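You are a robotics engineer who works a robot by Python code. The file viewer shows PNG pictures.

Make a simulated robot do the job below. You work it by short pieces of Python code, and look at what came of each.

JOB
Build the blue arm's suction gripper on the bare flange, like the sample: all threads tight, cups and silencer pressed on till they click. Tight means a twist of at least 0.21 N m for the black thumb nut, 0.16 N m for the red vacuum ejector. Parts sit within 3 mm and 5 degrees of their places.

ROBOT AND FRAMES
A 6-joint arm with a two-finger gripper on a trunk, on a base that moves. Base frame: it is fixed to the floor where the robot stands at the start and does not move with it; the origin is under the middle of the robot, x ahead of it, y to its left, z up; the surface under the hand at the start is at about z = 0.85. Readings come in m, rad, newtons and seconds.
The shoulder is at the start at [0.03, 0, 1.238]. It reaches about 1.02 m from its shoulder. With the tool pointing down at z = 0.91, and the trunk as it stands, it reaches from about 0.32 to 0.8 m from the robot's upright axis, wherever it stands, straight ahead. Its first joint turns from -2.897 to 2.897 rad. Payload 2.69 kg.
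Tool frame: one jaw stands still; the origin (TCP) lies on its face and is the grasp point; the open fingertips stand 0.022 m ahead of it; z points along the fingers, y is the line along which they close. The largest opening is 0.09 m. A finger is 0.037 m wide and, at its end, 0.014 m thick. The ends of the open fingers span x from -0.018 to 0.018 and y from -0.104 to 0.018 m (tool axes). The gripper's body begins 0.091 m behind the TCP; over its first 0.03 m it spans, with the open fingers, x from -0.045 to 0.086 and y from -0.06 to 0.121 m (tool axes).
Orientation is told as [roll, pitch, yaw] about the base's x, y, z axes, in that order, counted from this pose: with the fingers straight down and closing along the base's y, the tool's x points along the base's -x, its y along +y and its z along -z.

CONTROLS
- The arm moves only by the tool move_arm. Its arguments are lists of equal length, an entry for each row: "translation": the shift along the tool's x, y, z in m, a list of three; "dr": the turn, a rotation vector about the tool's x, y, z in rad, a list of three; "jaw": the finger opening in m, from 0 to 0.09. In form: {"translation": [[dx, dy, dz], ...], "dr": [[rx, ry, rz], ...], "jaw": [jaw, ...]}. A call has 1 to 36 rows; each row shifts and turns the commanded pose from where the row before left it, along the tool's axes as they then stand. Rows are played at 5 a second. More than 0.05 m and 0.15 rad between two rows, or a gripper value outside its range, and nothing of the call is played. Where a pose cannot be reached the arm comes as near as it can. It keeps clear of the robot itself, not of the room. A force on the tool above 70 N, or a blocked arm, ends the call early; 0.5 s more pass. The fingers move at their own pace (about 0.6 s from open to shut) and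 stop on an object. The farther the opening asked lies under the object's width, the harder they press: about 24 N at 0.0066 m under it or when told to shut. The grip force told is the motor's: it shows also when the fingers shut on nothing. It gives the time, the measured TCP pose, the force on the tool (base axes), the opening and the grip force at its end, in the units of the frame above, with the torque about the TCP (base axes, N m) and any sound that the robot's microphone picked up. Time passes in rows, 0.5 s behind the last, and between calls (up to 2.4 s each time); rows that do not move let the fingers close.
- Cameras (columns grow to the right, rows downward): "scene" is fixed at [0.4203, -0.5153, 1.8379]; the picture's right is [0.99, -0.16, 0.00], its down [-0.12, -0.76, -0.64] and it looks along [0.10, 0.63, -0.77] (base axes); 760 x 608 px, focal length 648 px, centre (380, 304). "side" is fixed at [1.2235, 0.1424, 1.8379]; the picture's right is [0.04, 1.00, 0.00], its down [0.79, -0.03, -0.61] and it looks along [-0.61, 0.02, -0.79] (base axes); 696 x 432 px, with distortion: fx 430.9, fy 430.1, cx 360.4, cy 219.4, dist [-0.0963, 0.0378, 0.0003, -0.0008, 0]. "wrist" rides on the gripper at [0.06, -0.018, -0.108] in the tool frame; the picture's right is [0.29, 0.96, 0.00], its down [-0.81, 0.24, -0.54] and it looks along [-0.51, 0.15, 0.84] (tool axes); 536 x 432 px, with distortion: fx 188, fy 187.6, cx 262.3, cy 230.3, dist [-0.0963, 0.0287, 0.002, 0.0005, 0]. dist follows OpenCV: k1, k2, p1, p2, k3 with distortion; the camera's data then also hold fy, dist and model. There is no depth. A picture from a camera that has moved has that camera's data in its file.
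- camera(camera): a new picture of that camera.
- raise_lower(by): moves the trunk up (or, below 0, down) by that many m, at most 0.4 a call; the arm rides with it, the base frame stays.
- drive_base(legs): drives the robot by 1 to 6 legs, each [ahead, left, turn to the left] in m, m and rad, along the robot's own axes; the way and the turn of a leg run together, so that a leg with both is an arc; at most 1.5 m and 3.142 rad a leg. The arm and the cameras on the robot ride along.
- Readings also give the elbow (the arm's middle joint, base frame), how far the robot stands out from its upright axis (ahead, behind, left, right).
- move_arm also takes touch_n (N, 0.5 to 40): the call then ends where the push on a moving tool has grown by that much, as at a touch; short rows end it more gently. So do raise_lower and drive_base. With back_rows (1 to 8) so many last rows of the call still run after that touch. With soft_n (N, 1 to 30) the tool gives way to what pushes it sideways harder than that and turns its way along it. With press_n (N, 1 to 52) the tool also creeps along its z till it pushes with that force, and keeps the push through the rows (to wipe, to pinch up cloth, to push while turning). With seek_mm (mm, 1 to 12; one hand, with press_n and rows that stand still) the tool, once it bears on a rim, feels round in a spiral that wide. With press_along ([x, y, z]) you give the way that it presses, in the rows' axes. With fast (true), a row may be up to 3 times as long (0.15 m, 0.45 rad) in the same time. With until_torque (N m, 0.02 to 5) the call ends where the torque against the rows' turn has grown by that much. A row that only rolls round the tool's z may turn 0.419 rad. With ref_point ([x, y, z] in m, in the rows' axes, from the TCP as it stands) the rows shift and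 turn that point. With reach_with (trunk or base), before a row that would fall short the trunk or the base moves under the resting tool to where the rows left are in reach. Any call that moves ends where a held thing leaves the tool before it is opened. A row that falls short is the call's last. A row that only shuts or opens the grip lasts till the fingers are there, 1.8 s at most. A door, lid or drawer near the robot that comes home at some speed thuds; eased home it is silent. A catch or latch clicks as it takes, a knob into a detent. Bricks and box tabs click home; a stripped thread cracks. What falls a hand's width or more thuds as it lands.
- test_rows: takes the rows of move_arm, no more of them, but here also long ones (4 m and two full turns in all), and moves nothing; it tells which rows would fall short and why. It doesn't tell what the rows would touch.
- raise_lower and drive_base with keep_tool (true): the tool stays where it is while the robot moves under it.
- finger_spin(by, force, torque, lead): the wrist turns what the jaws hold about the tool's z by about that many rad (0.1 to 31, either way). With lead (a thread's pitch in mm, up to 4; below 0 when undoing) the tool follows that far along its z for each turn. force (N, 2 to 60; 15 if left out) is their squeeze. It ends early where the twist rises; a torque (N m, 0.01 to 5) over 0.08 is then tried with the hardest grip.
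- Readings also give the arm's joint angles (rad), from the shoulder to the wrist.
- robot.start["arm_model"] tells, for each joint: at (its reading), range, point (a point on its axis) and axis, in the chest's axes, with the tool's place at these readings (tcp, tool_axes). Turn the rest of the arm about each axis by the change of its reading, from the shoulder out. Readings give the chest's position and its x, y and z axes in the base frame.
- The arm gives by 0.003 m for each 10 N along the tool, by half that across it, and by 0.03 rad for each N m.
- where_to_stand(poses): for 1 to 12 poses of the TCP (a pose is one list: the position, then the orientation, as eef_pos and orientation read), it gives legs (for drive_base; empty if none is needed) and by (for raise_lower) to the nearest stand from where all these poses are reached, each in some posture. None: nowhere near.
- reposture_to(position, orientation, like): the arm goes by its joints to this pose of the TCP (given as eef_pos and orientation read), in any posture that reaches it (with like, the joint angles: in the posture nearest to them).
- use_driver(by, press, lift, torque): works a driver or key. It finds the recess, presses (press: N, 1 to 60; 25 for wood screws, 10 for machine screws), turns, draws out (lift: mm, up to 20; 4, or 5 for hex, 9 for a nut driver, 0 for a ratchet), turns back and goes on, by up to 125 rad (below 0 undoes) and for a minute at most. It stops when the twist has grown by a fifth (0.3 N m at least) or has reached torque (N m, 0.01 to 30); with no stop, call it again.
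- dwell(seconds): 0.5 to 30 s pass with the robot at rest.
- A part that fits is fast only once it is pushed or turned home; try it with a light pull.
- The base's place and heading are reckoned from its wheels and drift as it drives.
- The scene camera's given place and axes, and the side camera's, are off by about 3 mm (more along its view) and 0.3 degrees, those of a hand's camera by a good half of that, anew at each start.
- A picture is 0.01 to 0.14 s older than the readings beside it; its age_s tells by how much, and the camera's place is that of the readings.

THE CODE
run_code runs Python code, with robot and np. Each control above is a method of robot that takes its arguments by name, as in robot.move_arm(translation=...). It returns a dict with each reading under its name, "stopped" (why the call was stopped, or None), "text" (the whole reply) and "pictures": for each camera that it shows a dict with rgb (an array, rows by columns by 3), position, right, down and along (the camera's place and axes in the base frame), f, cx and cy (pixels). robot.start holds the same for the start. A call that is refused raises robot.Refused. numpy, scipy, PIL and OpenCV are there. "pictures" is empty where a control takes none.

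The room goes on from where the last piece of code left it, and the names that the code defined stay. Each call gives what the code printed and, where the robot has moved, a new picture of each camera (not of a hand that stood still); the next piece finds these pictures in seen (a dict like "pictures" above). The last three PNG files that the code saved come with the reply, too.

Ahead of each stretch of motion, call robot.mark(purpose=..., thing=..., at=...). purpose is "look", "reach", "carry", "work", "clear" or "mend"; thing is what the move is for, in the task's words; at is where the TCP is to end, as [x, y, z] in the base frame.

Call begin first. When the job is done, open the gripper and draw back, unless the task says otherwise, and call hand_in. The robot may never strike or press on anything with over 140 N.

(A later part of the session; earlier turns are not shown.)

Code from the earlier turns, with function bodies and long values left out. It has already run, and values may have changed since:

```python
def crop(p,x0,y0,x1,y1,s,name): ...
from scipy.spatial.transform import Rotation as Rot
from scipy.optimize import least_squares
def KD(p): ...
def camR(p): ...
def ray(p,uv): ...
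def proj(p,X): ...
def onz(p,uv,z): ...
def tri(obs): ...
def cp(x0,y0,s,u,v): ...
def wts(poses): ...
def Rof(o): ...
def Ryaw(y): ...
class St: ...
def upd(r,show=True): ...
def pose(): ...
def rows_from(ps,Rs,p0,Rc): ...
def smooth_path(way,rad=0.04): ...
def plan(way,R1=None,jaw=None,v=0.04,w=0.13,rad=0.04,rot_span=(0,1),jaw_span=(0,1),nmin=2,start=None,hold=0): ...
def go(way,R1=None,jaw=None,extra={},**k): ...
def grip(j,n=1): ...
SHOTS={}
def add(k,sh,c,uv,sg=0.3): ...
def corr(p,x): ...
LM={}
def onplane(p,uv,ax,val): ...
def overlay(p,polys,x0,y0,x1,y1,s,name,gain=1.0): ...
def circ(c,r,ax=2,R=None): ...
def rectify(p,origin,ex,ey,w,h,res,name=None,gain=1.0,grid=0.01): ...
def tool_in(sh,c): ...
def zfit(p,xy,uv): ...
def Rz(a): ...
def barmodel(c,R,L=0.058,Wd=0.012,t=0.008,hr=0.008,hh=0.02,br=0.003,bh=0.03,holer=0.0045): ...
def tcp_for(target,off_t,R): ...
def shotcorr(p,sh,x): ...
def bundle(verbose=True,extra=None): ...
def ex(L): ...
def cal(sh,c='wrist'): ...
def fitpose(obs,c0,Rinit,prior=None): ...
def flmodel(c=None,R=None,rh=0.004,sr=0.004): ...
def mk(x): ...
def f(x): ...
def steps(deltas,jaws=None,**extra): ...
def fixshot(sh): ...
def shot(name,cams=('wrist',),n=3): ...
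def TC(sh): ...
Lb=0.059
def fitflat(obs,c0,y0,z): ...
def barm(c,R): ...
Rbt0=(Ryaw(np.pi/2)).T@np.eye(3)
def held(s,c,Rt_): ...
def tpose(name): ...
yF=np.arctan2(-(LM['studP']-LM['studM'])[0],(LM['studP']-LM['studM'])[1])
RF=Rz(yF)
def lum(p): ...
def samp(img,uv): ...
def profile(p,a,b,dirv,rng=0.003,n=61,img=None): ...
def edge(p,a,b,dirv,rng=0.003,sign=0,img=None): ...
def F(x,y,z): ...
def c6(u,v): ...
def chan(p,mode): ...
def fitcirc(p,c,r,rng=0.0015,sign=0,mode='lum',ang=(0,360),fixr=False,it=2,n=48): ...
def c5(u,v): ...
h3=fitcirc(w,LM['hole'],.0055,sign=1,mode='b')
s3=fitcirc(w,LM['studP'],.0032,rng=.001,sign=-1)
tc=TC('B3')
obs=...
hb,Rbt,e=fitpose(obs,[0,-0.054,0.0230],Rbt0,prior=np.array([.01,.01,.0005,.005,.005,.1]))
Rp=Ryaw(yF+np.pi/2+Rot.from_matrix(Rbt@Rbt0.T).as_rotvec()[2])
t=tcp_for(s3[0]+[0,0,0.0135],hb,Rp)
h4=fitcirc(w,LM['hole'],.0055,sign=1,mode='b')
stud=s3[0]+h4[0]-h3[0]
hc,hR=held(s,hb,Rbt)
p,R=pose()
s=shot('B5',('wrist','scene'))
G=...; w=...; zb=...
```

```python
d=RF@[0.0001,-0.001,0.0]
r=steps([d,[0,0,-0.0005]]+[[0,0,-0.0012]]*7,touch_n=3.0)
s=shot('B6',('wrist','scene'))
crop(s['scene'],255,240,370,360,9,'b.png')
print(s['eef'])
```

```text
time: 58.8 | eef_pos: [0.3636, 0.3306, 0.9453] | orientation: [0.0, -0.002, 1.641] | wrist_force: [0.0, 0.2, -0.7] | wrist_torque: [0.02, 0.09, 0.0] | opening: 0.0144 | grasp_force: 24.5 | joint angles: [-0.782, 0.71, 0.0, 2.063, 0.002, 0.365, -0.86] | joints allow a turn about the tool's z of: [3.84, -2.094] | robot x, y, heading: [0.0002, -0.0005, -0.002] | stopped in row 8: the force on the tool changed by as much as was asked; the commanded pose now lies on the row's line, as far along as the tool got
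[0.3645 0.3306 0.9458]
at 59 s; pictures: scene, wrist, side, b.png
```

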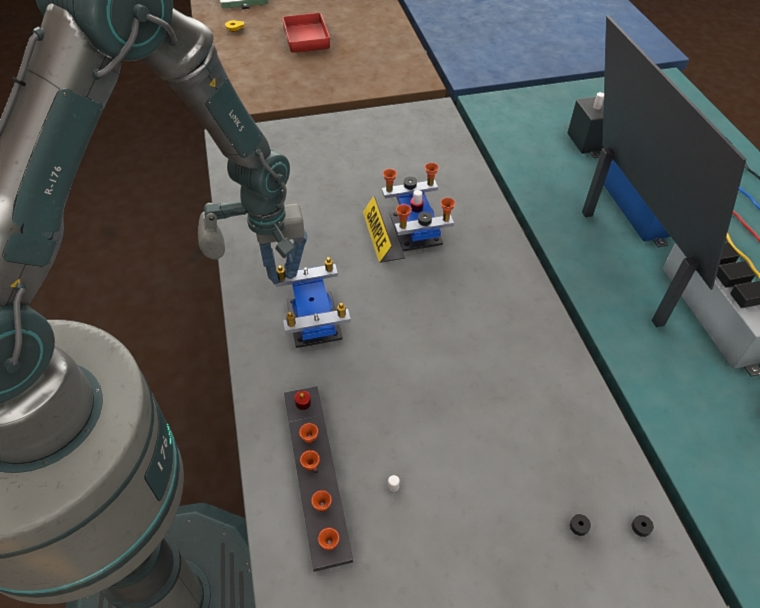

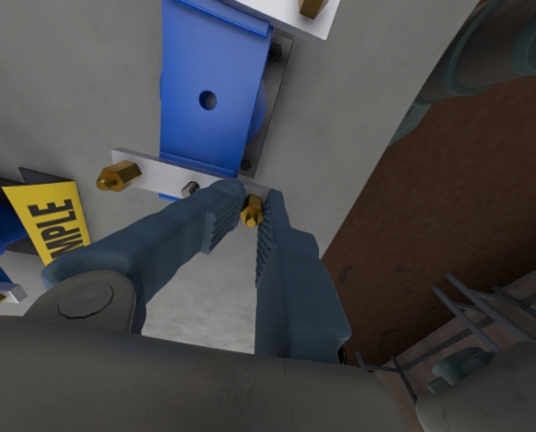

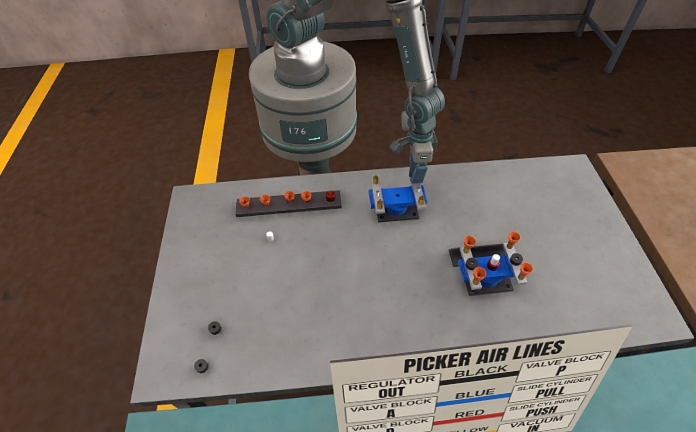

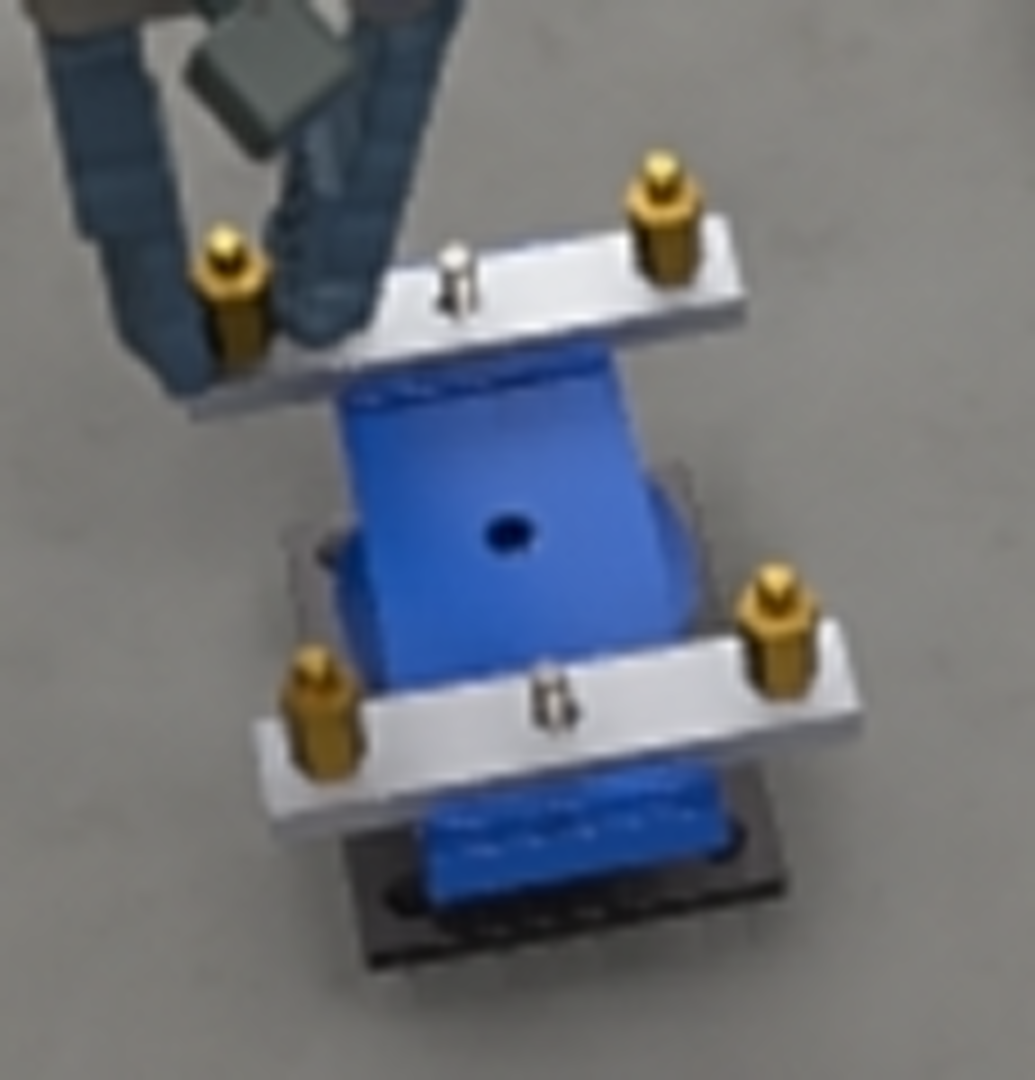

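```python
bundle(['hole','studM','studP','ejtip','tray1','tray2','cup1','cup2','cup3','cup4','sil','nut1','nut2'],ex)
yF=np.arctan2(-(LM['studP']-LM['studM'])[0],(LM['studP']-LM['studM'])[1]); RF=Rz(yF); print(yF)
e0=LM['ejtip']; G_=(0,255,0)
def ejm(c,R=np.eye(3),r=.013,hb_=.009,h=.03): return [(circ([0,0,-z],rr)@R.T+c,G_) for z,rr in[(0,.003),(hb_,.003),(hb_,r),(h,r)]]
overlay(cal('A10'),ejm(e0),250,0,360,100,10,'a.png')
overlay(cal('start','scene'),ejm(e0),285,380,320,420,22,'b.png')
overlay(cal('start','side'),ejm(e0),315,180,345,210,25,'c.png')
```

```text
cost 34.61776107136236 188
scene [ 0.0006  0.0001 -0.0033  0.0007 -0.0014  0.0017 -0.2516] [0.0016 0.0016 0.0021 0.0012 0.0013 0.0016 0.2469]
side [-0.0004  0.0004  0.0026  0.0016 -0.0001 -0.0003 -0.2711] [0.0017 0.0017 0.0019 0.0015 0.0014 0.0014 0.2448]
wrist [ 0.0002  0.001  -0.0007  0.0016  0.0025 -0.0008 -0.162 ] [0.0004 0.0005 0.0006 0.0015 0.0014 0.0013 0.2022]
A10 [-0.0001 -0.0001  0.0003 -0.     -0.0002  0.0002]
A2 [ 0.0001 -0.      0.0003 -0.0001  0.0002 -0.0001]
A5 [ 0.0002  0.0004  0.0001  0.0007  0.0005 -0.0003]
A9 [-0.0002  0.0002  0.      0.0011  0.0001 -0.0001]
B1 [-0.     -0.0002 -0.0001 -0.0002  0.0004 -0.0004]
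B3 [ 0.0003  0.0001 -0.0003  0.0012 -0.0008  0.0009]
B4 [-0.      0.0001 -0.      0.0001  0.      0.    ]
F4 [-0.0002 -0.0001 -0.0001 -0.0003  0.0003  0.0005]
hovA [-0.0003  0.     -0.0003 -0.0001  0.0005 -0.0013]
start [ 0.0001 -0.0003  0.0001 -0.0006 -0.0012 -0.0009]
hole [0.4223 0.2775 0.9117] [0.0003 0.0003 0.0008]
studM [0.4266 0.2199 0.9358] [0.0003 0.0003 0.0008]
studP [0.418  0.3352 0.9358] [0.0003 0.0003 0.0008]
ejtip [0.3859 0.0845 0.8919] [0.0005 0.0006 0.0013]
tray1 [0.4133 0.1161 0.8614] [0.0005 0.0005 0.0014]
tray2 [0.3544 0.1123 0.8624] [0.0006 0.0005 0.0015]
cup1 [0.3904 0.0146 0.8877] [0.0007 0.0008 0.0014]
cup2 [ 0.3878 -0.035   0.8882] [0.0008 0.0008 0.0013]
cup3 [ 0.3994 -0.1053  0.8881] [0.0008 0.0009 0.0013]
cup4 [ 0.4035 -0.1651  0.8878] [0.001  0.0012 0.0022]
sil [ 0.5156 -0.0839  0.8717] [0.0008 0.0009 0.0014]
nut1 [ 0.786  -0.1962  0.8667] [0.0011 0.001  0.0014]
nut2 [ 0.8802 -0.2129  0.8667] [0.0012 0.0011 0.0014]
0.07508351518363957
at 59 s; pictures: a.png, b.png, c.png
```

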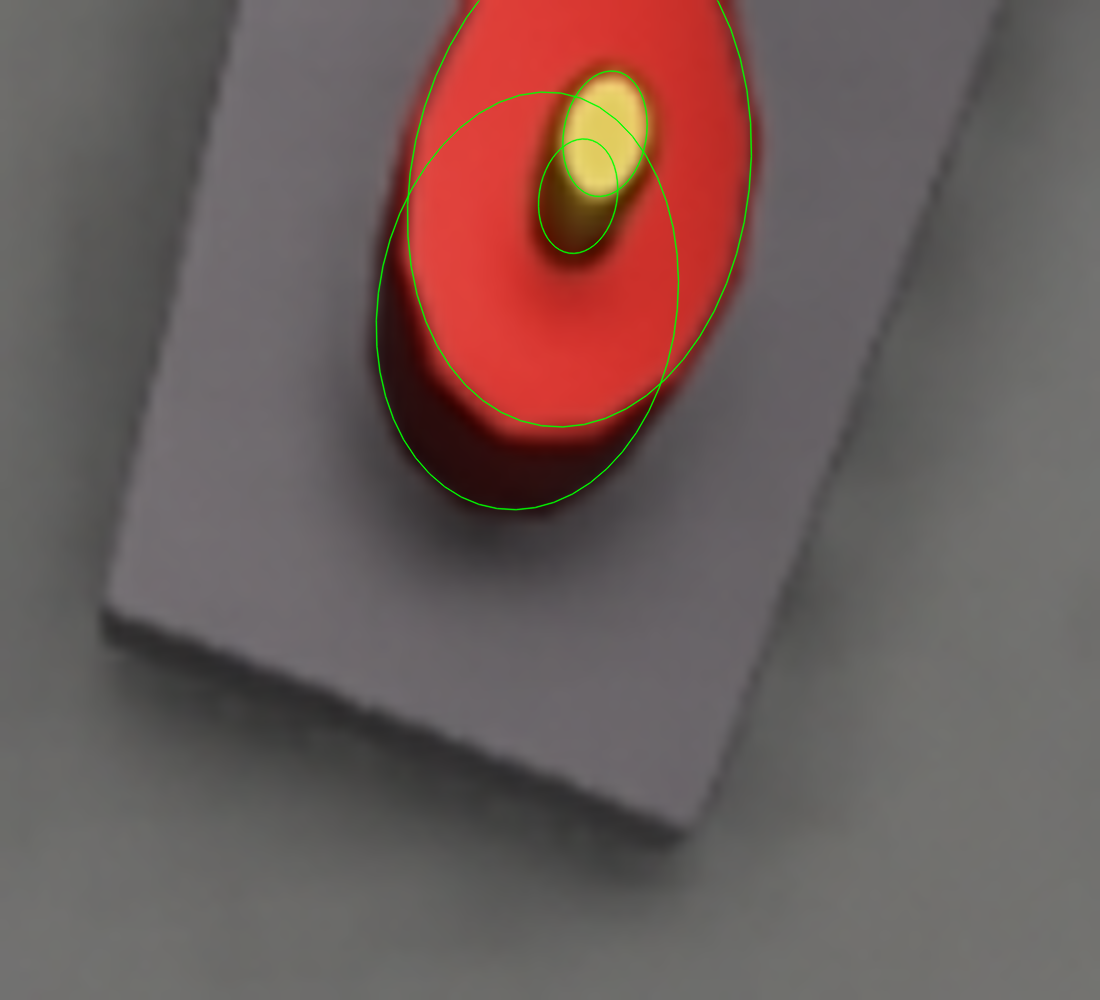

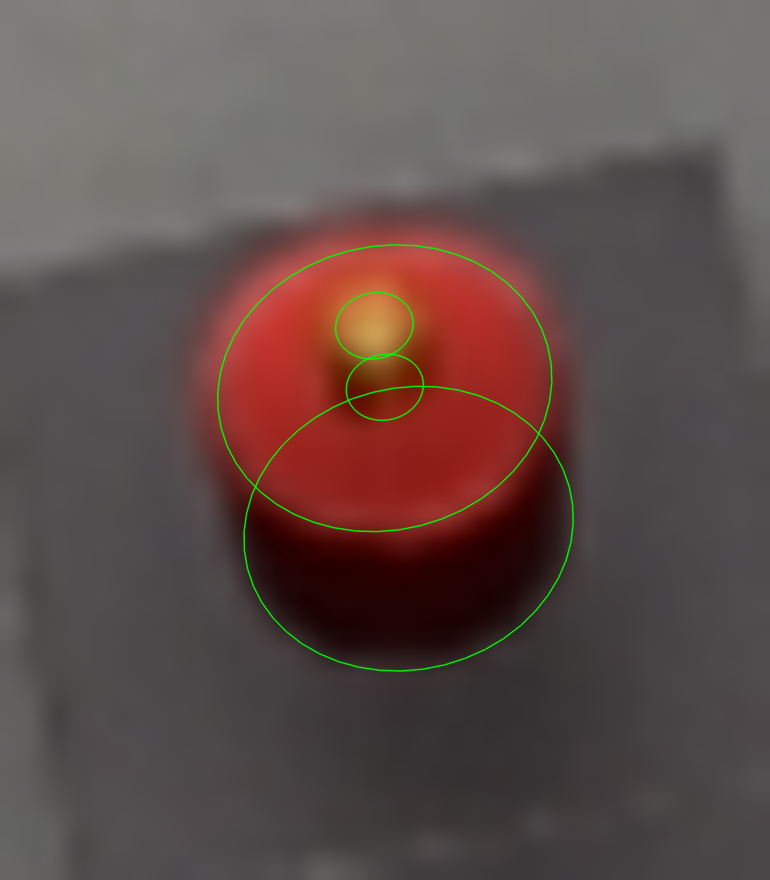

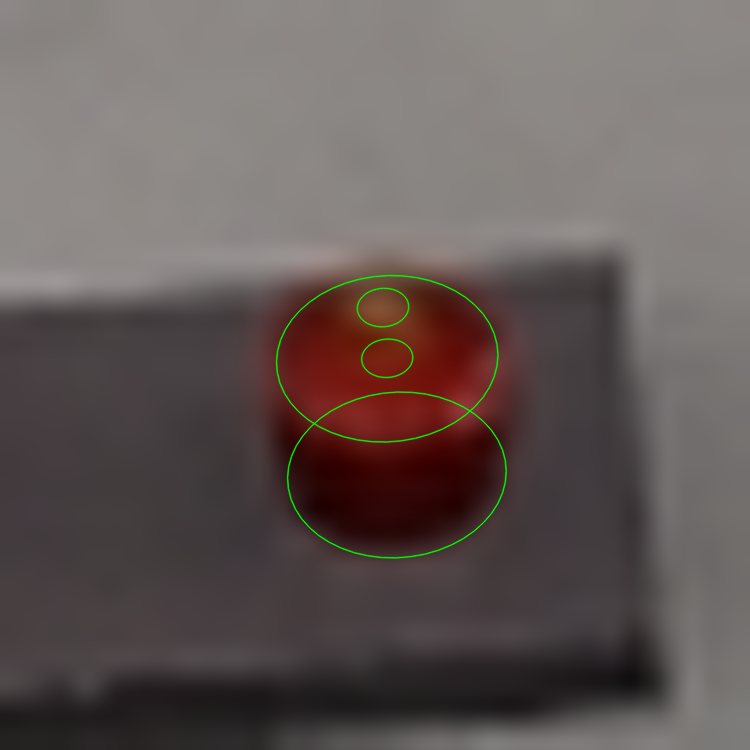

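```python
p,R=pose()
robot.mark(purpose='clear',thing='second cup bar',at=(p+[0,0,0.04]).tolist())
r=grip(0.021)
Rg=Ryaw(2.5); e0=LM['ejtip']
hov=tcp_for(e0,[0,-0.0175,0.0],Rg); hov[2]=0.918
robot.mark(purpose='reach',thing='red vacuum ejector',at=hov.tolist())
r=go([p+R@[0,0.002,-0.01],p+R@[0,0.002,-0.052],[hov[0],hov[1],0.995],hov],Rg,0.04,v=0.04,rad=0.025,rot_span=(0.2,0.85),jaw_span=(0.25,0.5),hold=1); print(hov)
s=shot('E1')
w=cal('E1'); ce=fitcirc(w,e0-[0,0,.009],.0138,rng=.003,sign=-1,mode='r'); print(ce)
overlay(w,ejm(ce[0]+[0,0,.009],r=.014,h=.029),190,150,310,240,10,'a.png')
```

```text
time: 59.4 | eef_pos: [0.3648, 0.3327, 0.9441] | orientation: [0.002, 0.0, 1.641] | wrist_force: [-0.9, -0.7, -0.6] | mean force: [-0.4, 0.41, -0.22] | wrist_torque: [0.01, -0.01, -0.01] | opening: 0.0208 | grasp_force: 0.0 | joint angles: [-0.782, 0.714, 0.0, 2.058, 0.003, 0.368, -0.862] | joints allow a turn about the tool's z of: [3.84, -2.094] | robot x, y, heading: [0.0002, -0.0005, -0.002]
time: 63.1 | eef_pos: [0.3746, 0.0701, 0.9166] | orientation: [-0.006, 0.0, 2.502] | wrist_force: [1.0, 0.8, 0.0] | wrist_torque: [-0.01, -0.03, -0.02] | opening: 0.0398 | grasp_force: 0.1 | joint angles: [-0.199, 0.684, 0.0, 2.402, 0.073, 0.049, -2.377] | joints allow a turn about the tool's z of: [5.585, -0.698] | robot x, y, heading: [0.0002, -0.0005, -0.002]
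[0.3754 0.0705 0.918 ]
(array([0.3865, 0.0849, 0.8829]), np.float64(0.0135), 0.148, 40)
at 63 s; pictures: scene, wrist, side, a.png
```

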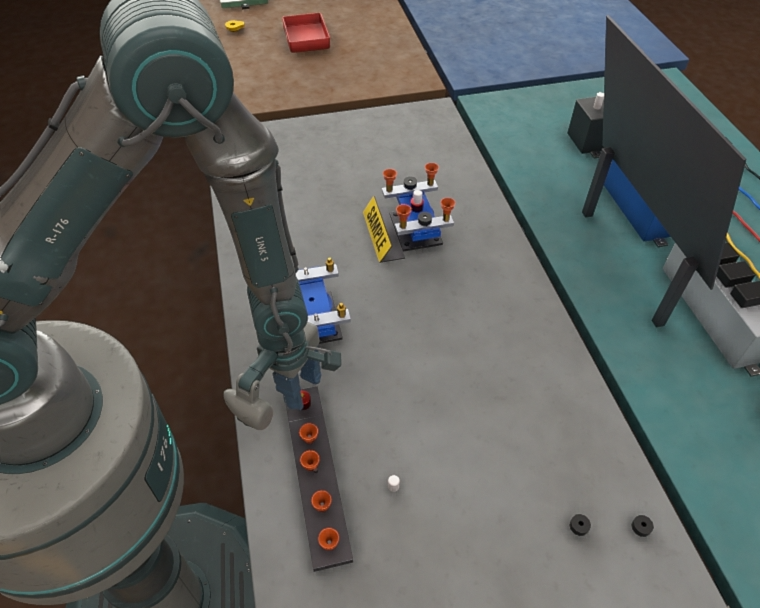

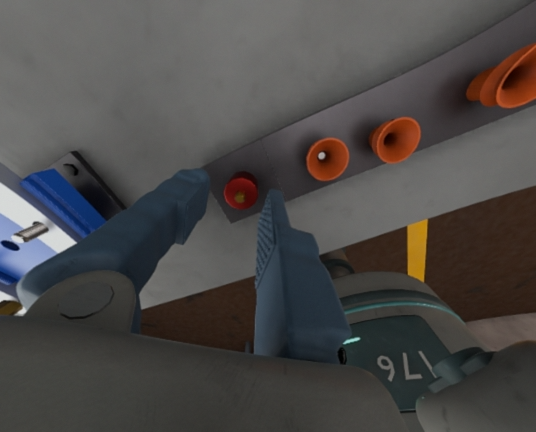

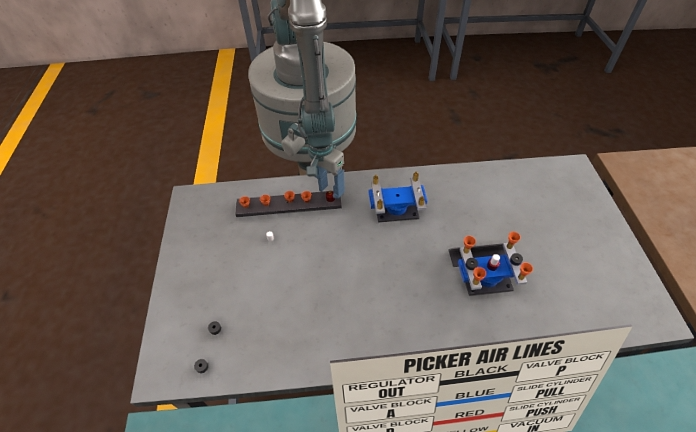

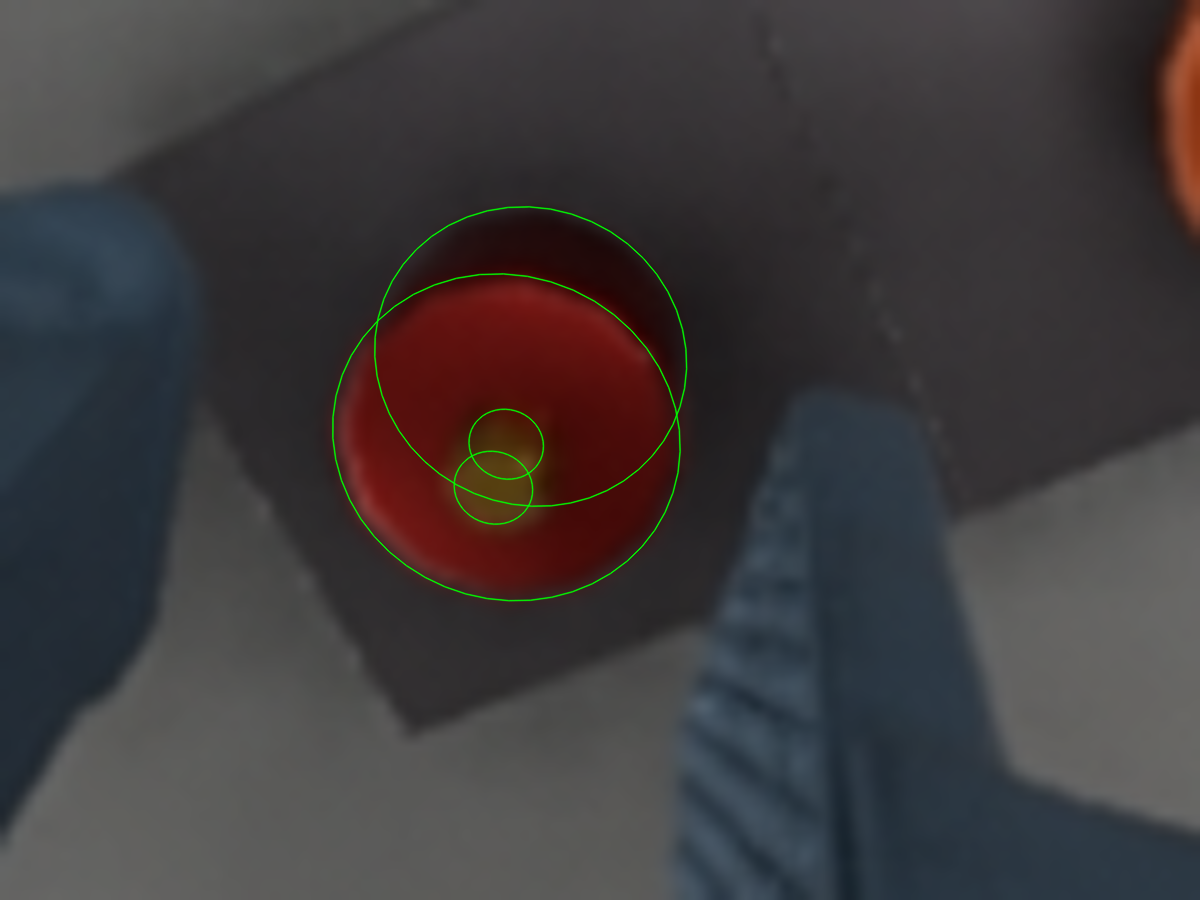

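```python
add('ejtip','E1','wrist',cp(190,150,10,495,490),.4); add('tray2','E1','wrist',cp(190,150,10,412,742),.5)
for k,rr in(('cup1',.0165),('cup2',.0165)):
    cc=fitcirc(w,LM[k],rr,rng=.003,sign=-1,mode='r'); print(k,cc)
crop(s['wrist'],295,30,536,200,5,'a.png')
robot.mark(purpose='reach',thing='red vacuum ejector',at=[hov[0],hov[1],0.8865])
r=upd(robot.raise_lower(by=-0.1,keep_tool=True))
print(r['chest position'])
s=shot('E2'); w=cal('E2'); ce=fitcirc(w,ce[0],.0135,rng=.003,sign=-1,mode='r'); print(ce)
```

```text
cup1 (array([0.3911, 0.0149, 0.8877]), np.float64(0.01518), 0.022, 48)
cup2 (array([ 0.3885, -0.0346,  0.8882]), np.float64(0.01507), 0.012, 48)
time: 65.1 | eef_pos: [0.3753, 0.0701, 0.9175] | orientation: [-0.007, -0.001, 2.501] | wrist_force: [0.2, 0.8, -0.3] | wrist_torque: [-0.01, -0.01, 0.02] | opening: 0.0398 | grasp_force: 0.0 | joint angles: [-0.199, 0.391, 0.0, 2.426, 0.012, 0.316, -2.314] | robot x, y, heading: [0.0002, -0.0005, -0.002]
[0.0029, 0.0014, 1.1381]
(array([0.3866, 0.0859, 0.8829]), np.float64(0.01353), 0.171, 44)
at 65 s; pictures: scene, wrist, side, a.png
```

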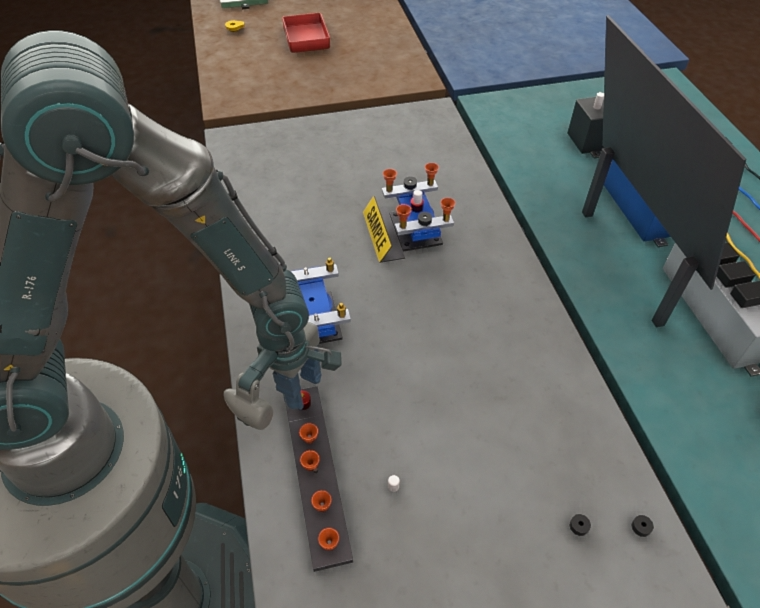

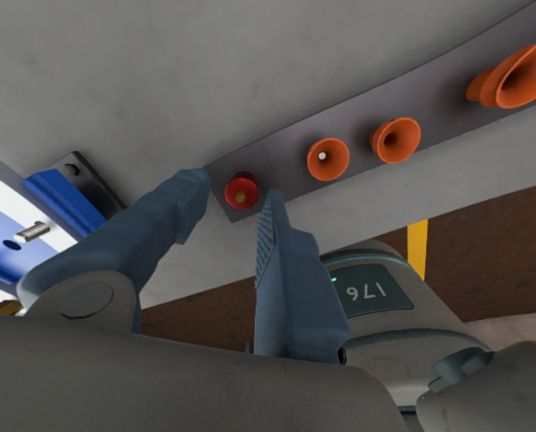

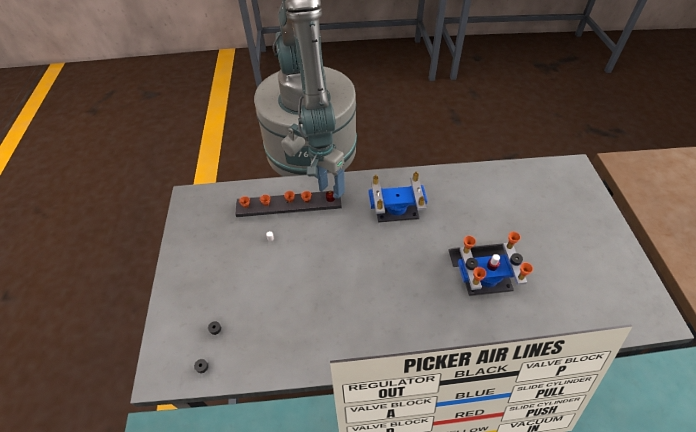

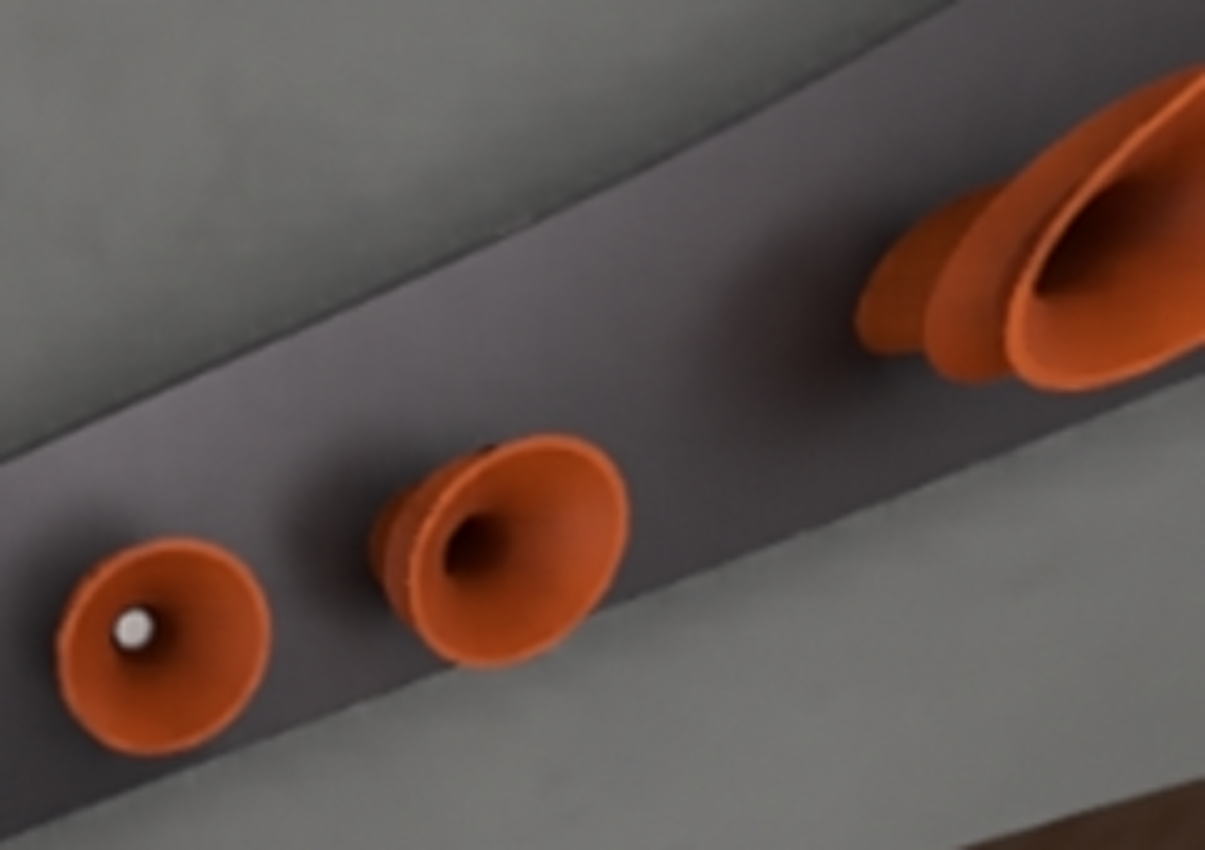

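```python
for nm in('E1','E2'):
    w_=cal(nm)
    for k in('cup1','cup2'):
        cc=fitcirc(w_,LM[k],.015,rng=.003,sign=-1,mode='r'); add(k,nm,'wrist',proj(w_,cc[0])[0],.2)
tg=tcp_for(ce[0],[0,-0.0138,0.0],Rg); tg[2]=0.8865
mid=tcp_for(ce[0],[0,-0.0165,0.0],Rg); mid[2]=0.898
robot.mark(purpose='reach',thing='red vacuum ejector',at=tg.tolist())
r=go([mid,tg],Rg,0.036,v=0.01,rad=0.01,start=(s['eef'],s['R']),hold=1); print(tg)
r=grip(0.0)
s=shot('E3'); w=cal('E3'); ce=fitcirc(w,ce[0],.0135,rng=.003,sign=-1,mode='r'); print(ce)
et=s['R'].T@(ce[0]-s['eef']); print('top in tool',et)
overlay(w,ejm(ce[0]+[0,0,.009],r=.0135,h=.029),190,160,310,250,10,'a.png',1.3)
```

```text
time: 66.7 | eef_pos: [0.3761, 0.074, 0.8855] | orientation: [-0.001, -0.001, 2.503] | wrist_force: [-2.1, 0.5, 2.1] | wrist_torque: [-0.01, 0.04, -0.03] | opening: 0.037 | grasp_force: 0.0 | joint angles: [-0.211, 0.485, 0.0, 2.414, -0.002, 0.241, -2.29] | joints allow a turn about the tool's z of: [5.236, -0.698] | robot x, y, heading: [0.0002, -0.0005, -0.002]
[0.3783 0.0748 0.8865]
time: 67.5 | eef_pos: [0.376, 0.0735, 0.8855] | orientation: [0.001, -0.001, 2.503] | wrist_force: [0.4, -0.4, 0.5] | mean force: [-0.55, 0.42, 1.09] | wrist_torque: [-0.05, 0.0, 0.01] | opening: 0.0259 | grasp_force: 23.8 | joint angles: [-0.209, 0.483, 0.0, 2.416, -0.003, 0.241, -2.288] | joints allow a turn about the tool's z of: [5.236, -0.698] | robot x, y, heading: [0.0002, -0.0005, -0.002]
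(array([0.3844, 0.0845, 0.8829]), np.float64(0.01354), 0.178, 42)
top in tool [-0.0001 -0.013   0.003 ]
at 68 s; pictures: scene, wrist, side, a.png
```

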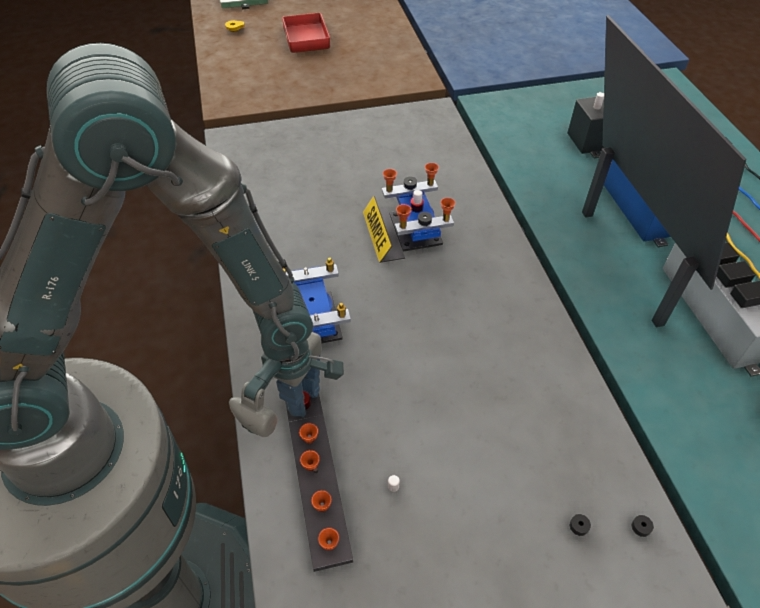

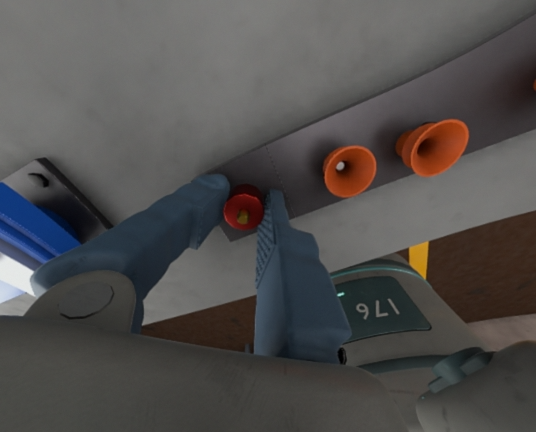

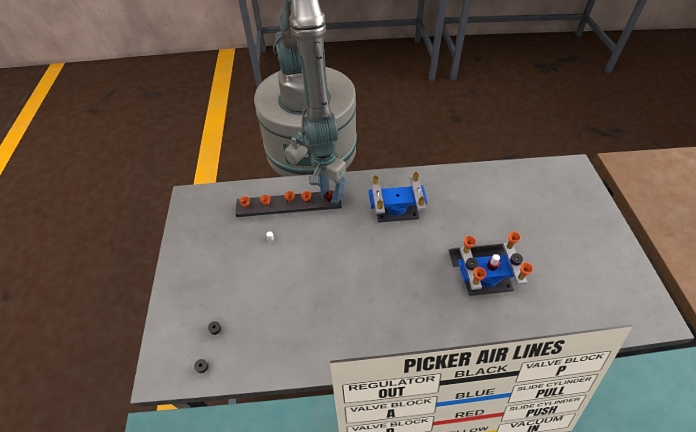

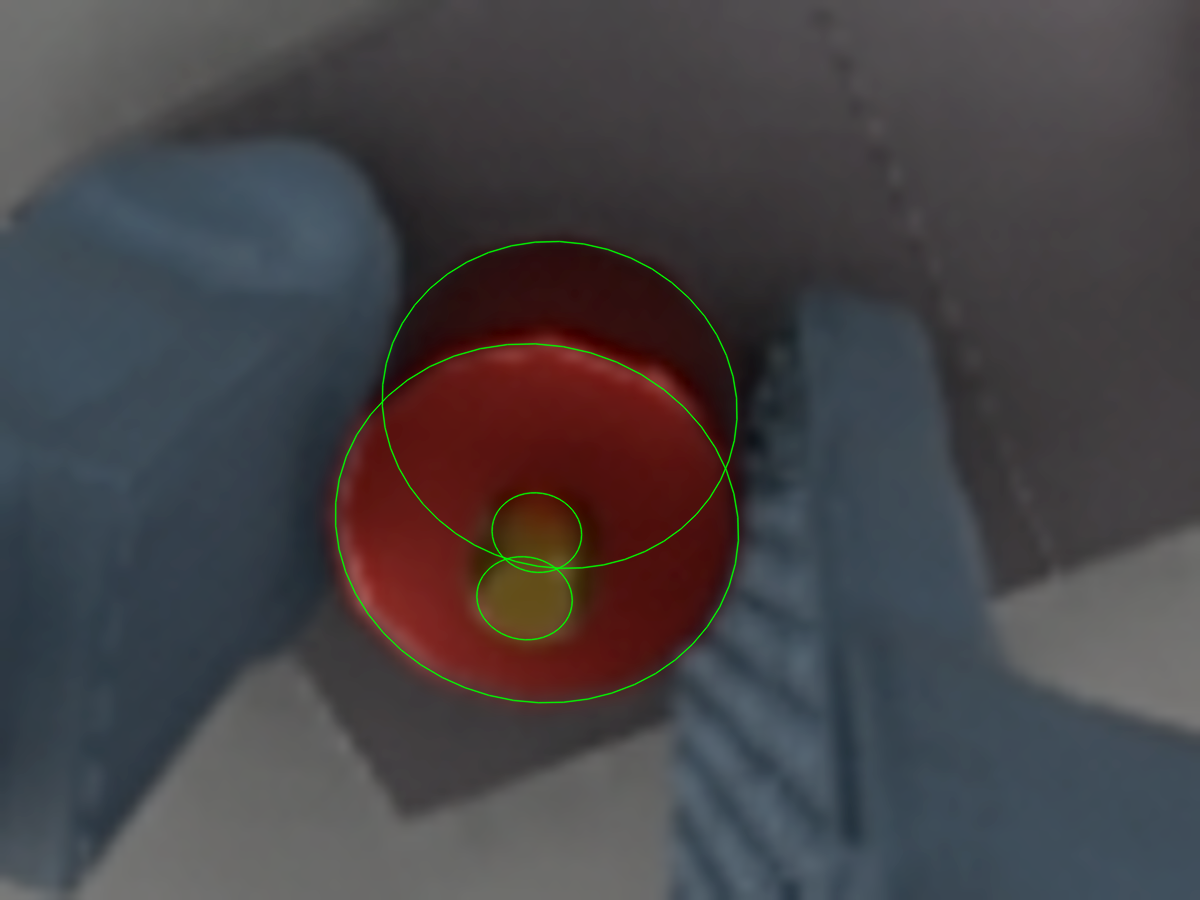

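```python
Rp=Ryaw(3.25); t=tcp_for(LM['hole'],[et[0],et[1],0],Rp); t[2]=0.953
p=s['eef']
robot.mark(purpose='carry',thing='red vacuum ejector',at=t.tolist())
r=go([p+[0,0,0.025],p+[0,0,0.115],[t[0],t[1],1.0],t],Rp,v=0.028,rad=0.04,rot_span=(0.15,0.85),start=(s['eef'],s['R']),hold=1); print(t)
s=shot('E4',('wrist','side','scene')); w=cal('E4')
ec=s['eef']+s['R']@et
overlay(w,ejm(ec+[0,0,.009],r=.0135,h=.029)+[(circ(LM[k],.0031),G_) for k in('studM','studP')]+[(circ(LM['hole'],.0057),(255,0,0))],110,70,440,290,4,'a.png',1.2)
crop(s['side'],365,150,440,225,13,'b.png')
crop(s['scene'],270,255,360,345,11,'c.png')
```

```text
time: 71.2 | eef_pos: [0.4233, 0.2652, 0.9538] | orientation: [-0.001, -0.003, -3.038] | wrist_force: [0.4, -0.4, -0.7] | wrist_torque: [0.01, -0.02, 0.0] | opening: 0.0259 | grasp_force: 23.4 | joint angles: [-0.592, 0.489, 0.0, 2.047, 0.005, 0.604, -2.66] | joints allow a turn about the tool's z of: [5.585, -0.349] | robot x, y, heading: [0.0002, -0.0005, -0.002]
[0.4238 0.2646 0.953 ]
at 71 s; pictures: scene, wrist, side, a.png, b.png, c.png
```

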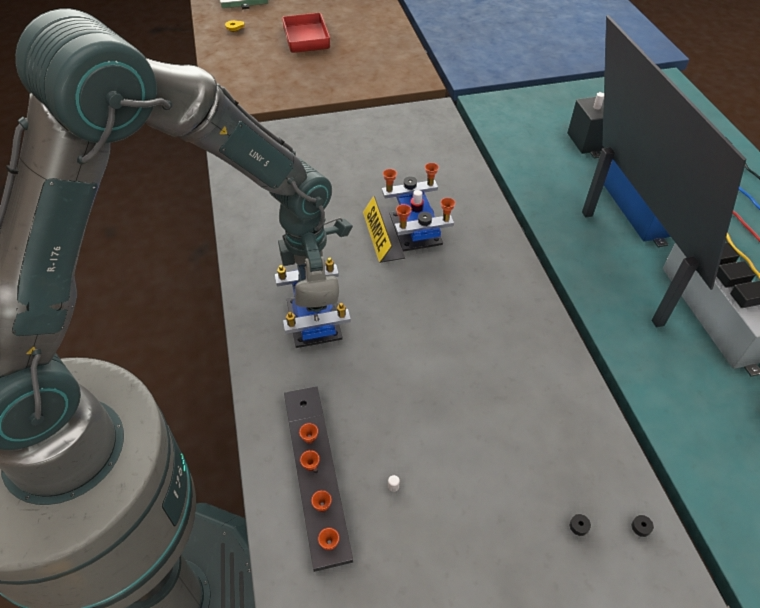

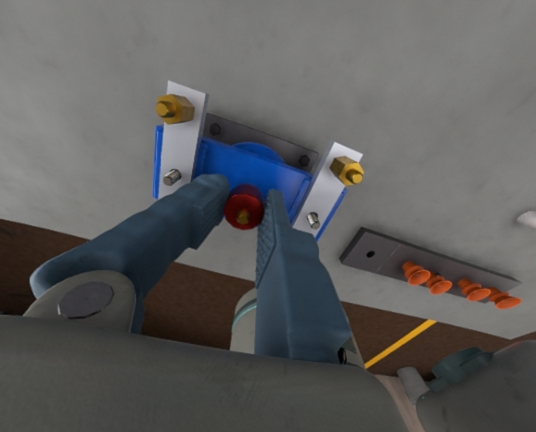

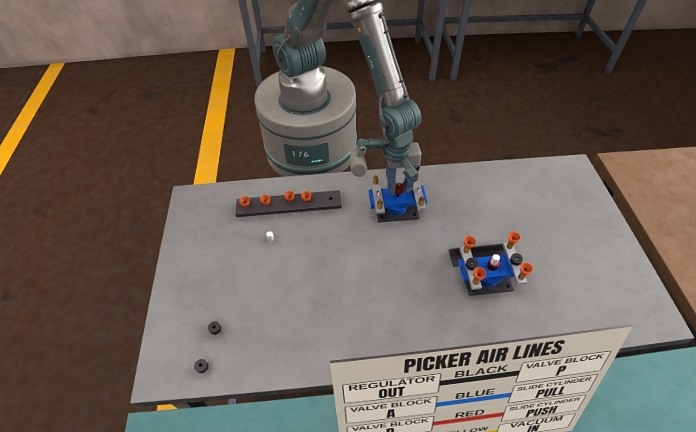

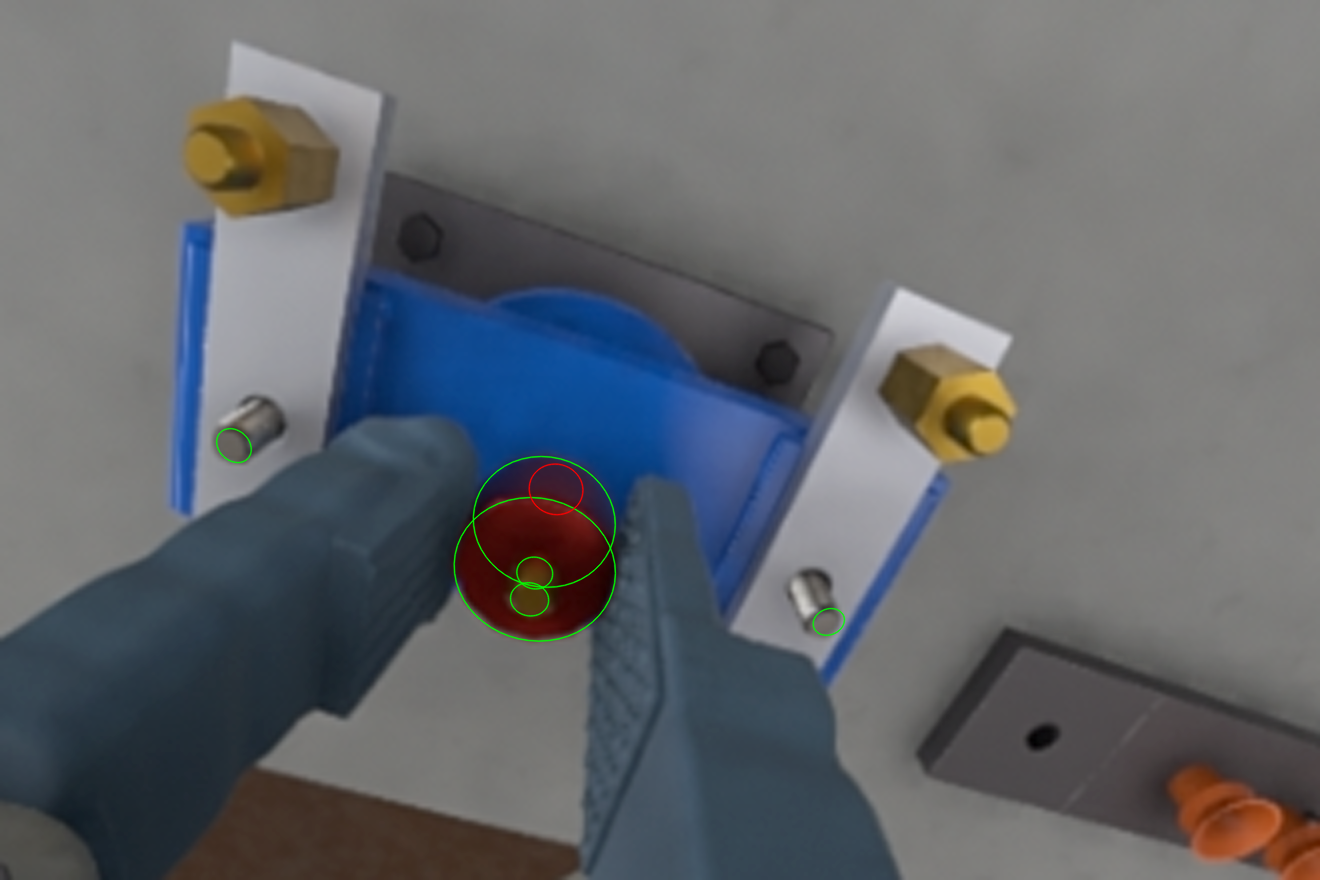

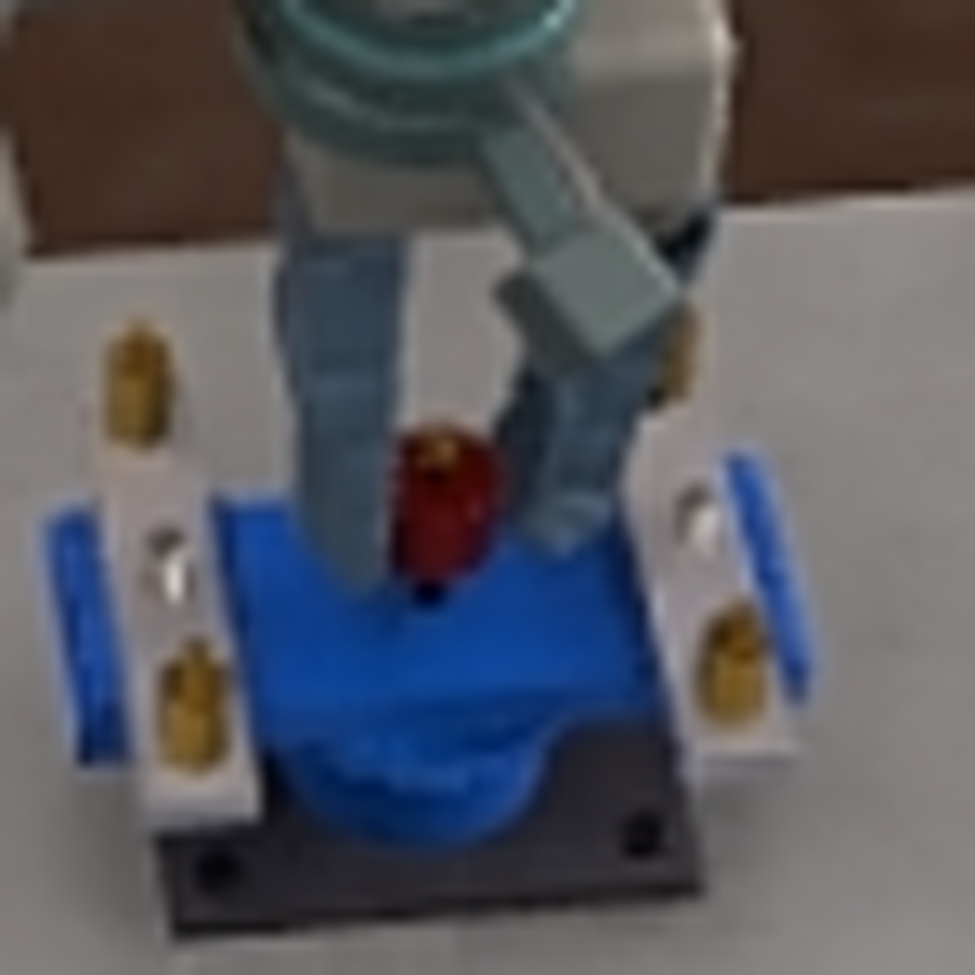

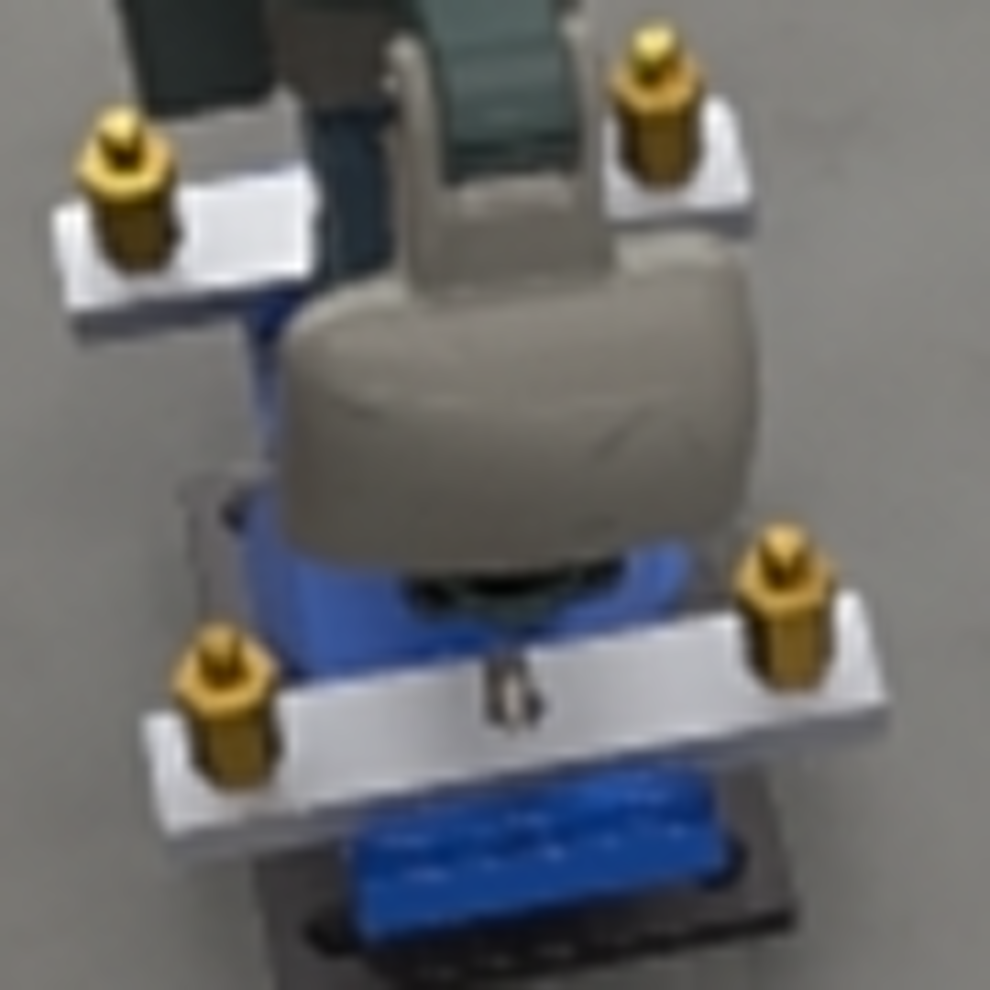

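```python
def c4(u,v): return cp(110,70,4,u,v)
sP=onz(w,c4(233,446),LM['studP'][2]); sM=onz(w,c4(826,621),LM['studM'][2])
fe=fitcirc(w,ec,.0135,rng=.002,sign=-1,mode='rb'); print(sP,sM,np.linalg.norm(sP-sM),fe,ec)
add('studP','E4','wrist',c4(233,446),.3); add('studM','E4','wrist',c4(826,621),.3)
d=(sP+sM)/2-ec; d[2]=0; print('offset',d)
robot.mark(purpose='carry',thing='red vacuum ejector',at=[t[0],t[1],0.942])
r=steps([d+[0,0,-0.003],[0,0,-0.002]]+[[0,0,-0.0012]]*12,touch_n=3.0)
s=shot('E5'); print(s['eef'], 'gap under body',s['eef'][2]-0.0235-LM['hole'][2])
```

```text
[0.4178 0.3353 0.9358] [0.4266 0.2204 0.9358] 0.11526021946355967 (array([0.4228, 0.2785, 0.9508]), np.float64(0.01341), 0.12, 48) [0.4222 0.2785 0.9508]
offset [ 0.     -0.0007  0.    ]
time: 73.8 | eef_pos: [0.4232, 0.2642, 0.9393] | orientation: [0.003, -0.003, -3.035] | wrist_force: [-2.8, 2.7, -1.1] | wrist_torque: [-0.16, 0.0, 0.0] | opening: 0.0265 | grasp_force: 24.0 | joint angles: [-0.592, 0.515, 0.0, 2.049, -0.002, 0.578, -2.655] | joints allow a turn about the tool's z of: [5.585, -0.349] | robot x, y, heading: [0.0002, -0.0005, -0.002] | stopped in row 11: the force on the tool changed by as much as was asked; the commanded pose now lies on the row's line, as far along as the tool got
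[0.4237 0.2647 0.9395] gap under body 0.004348380195283719
at 74 s; pictures: scene, wrist, side
```

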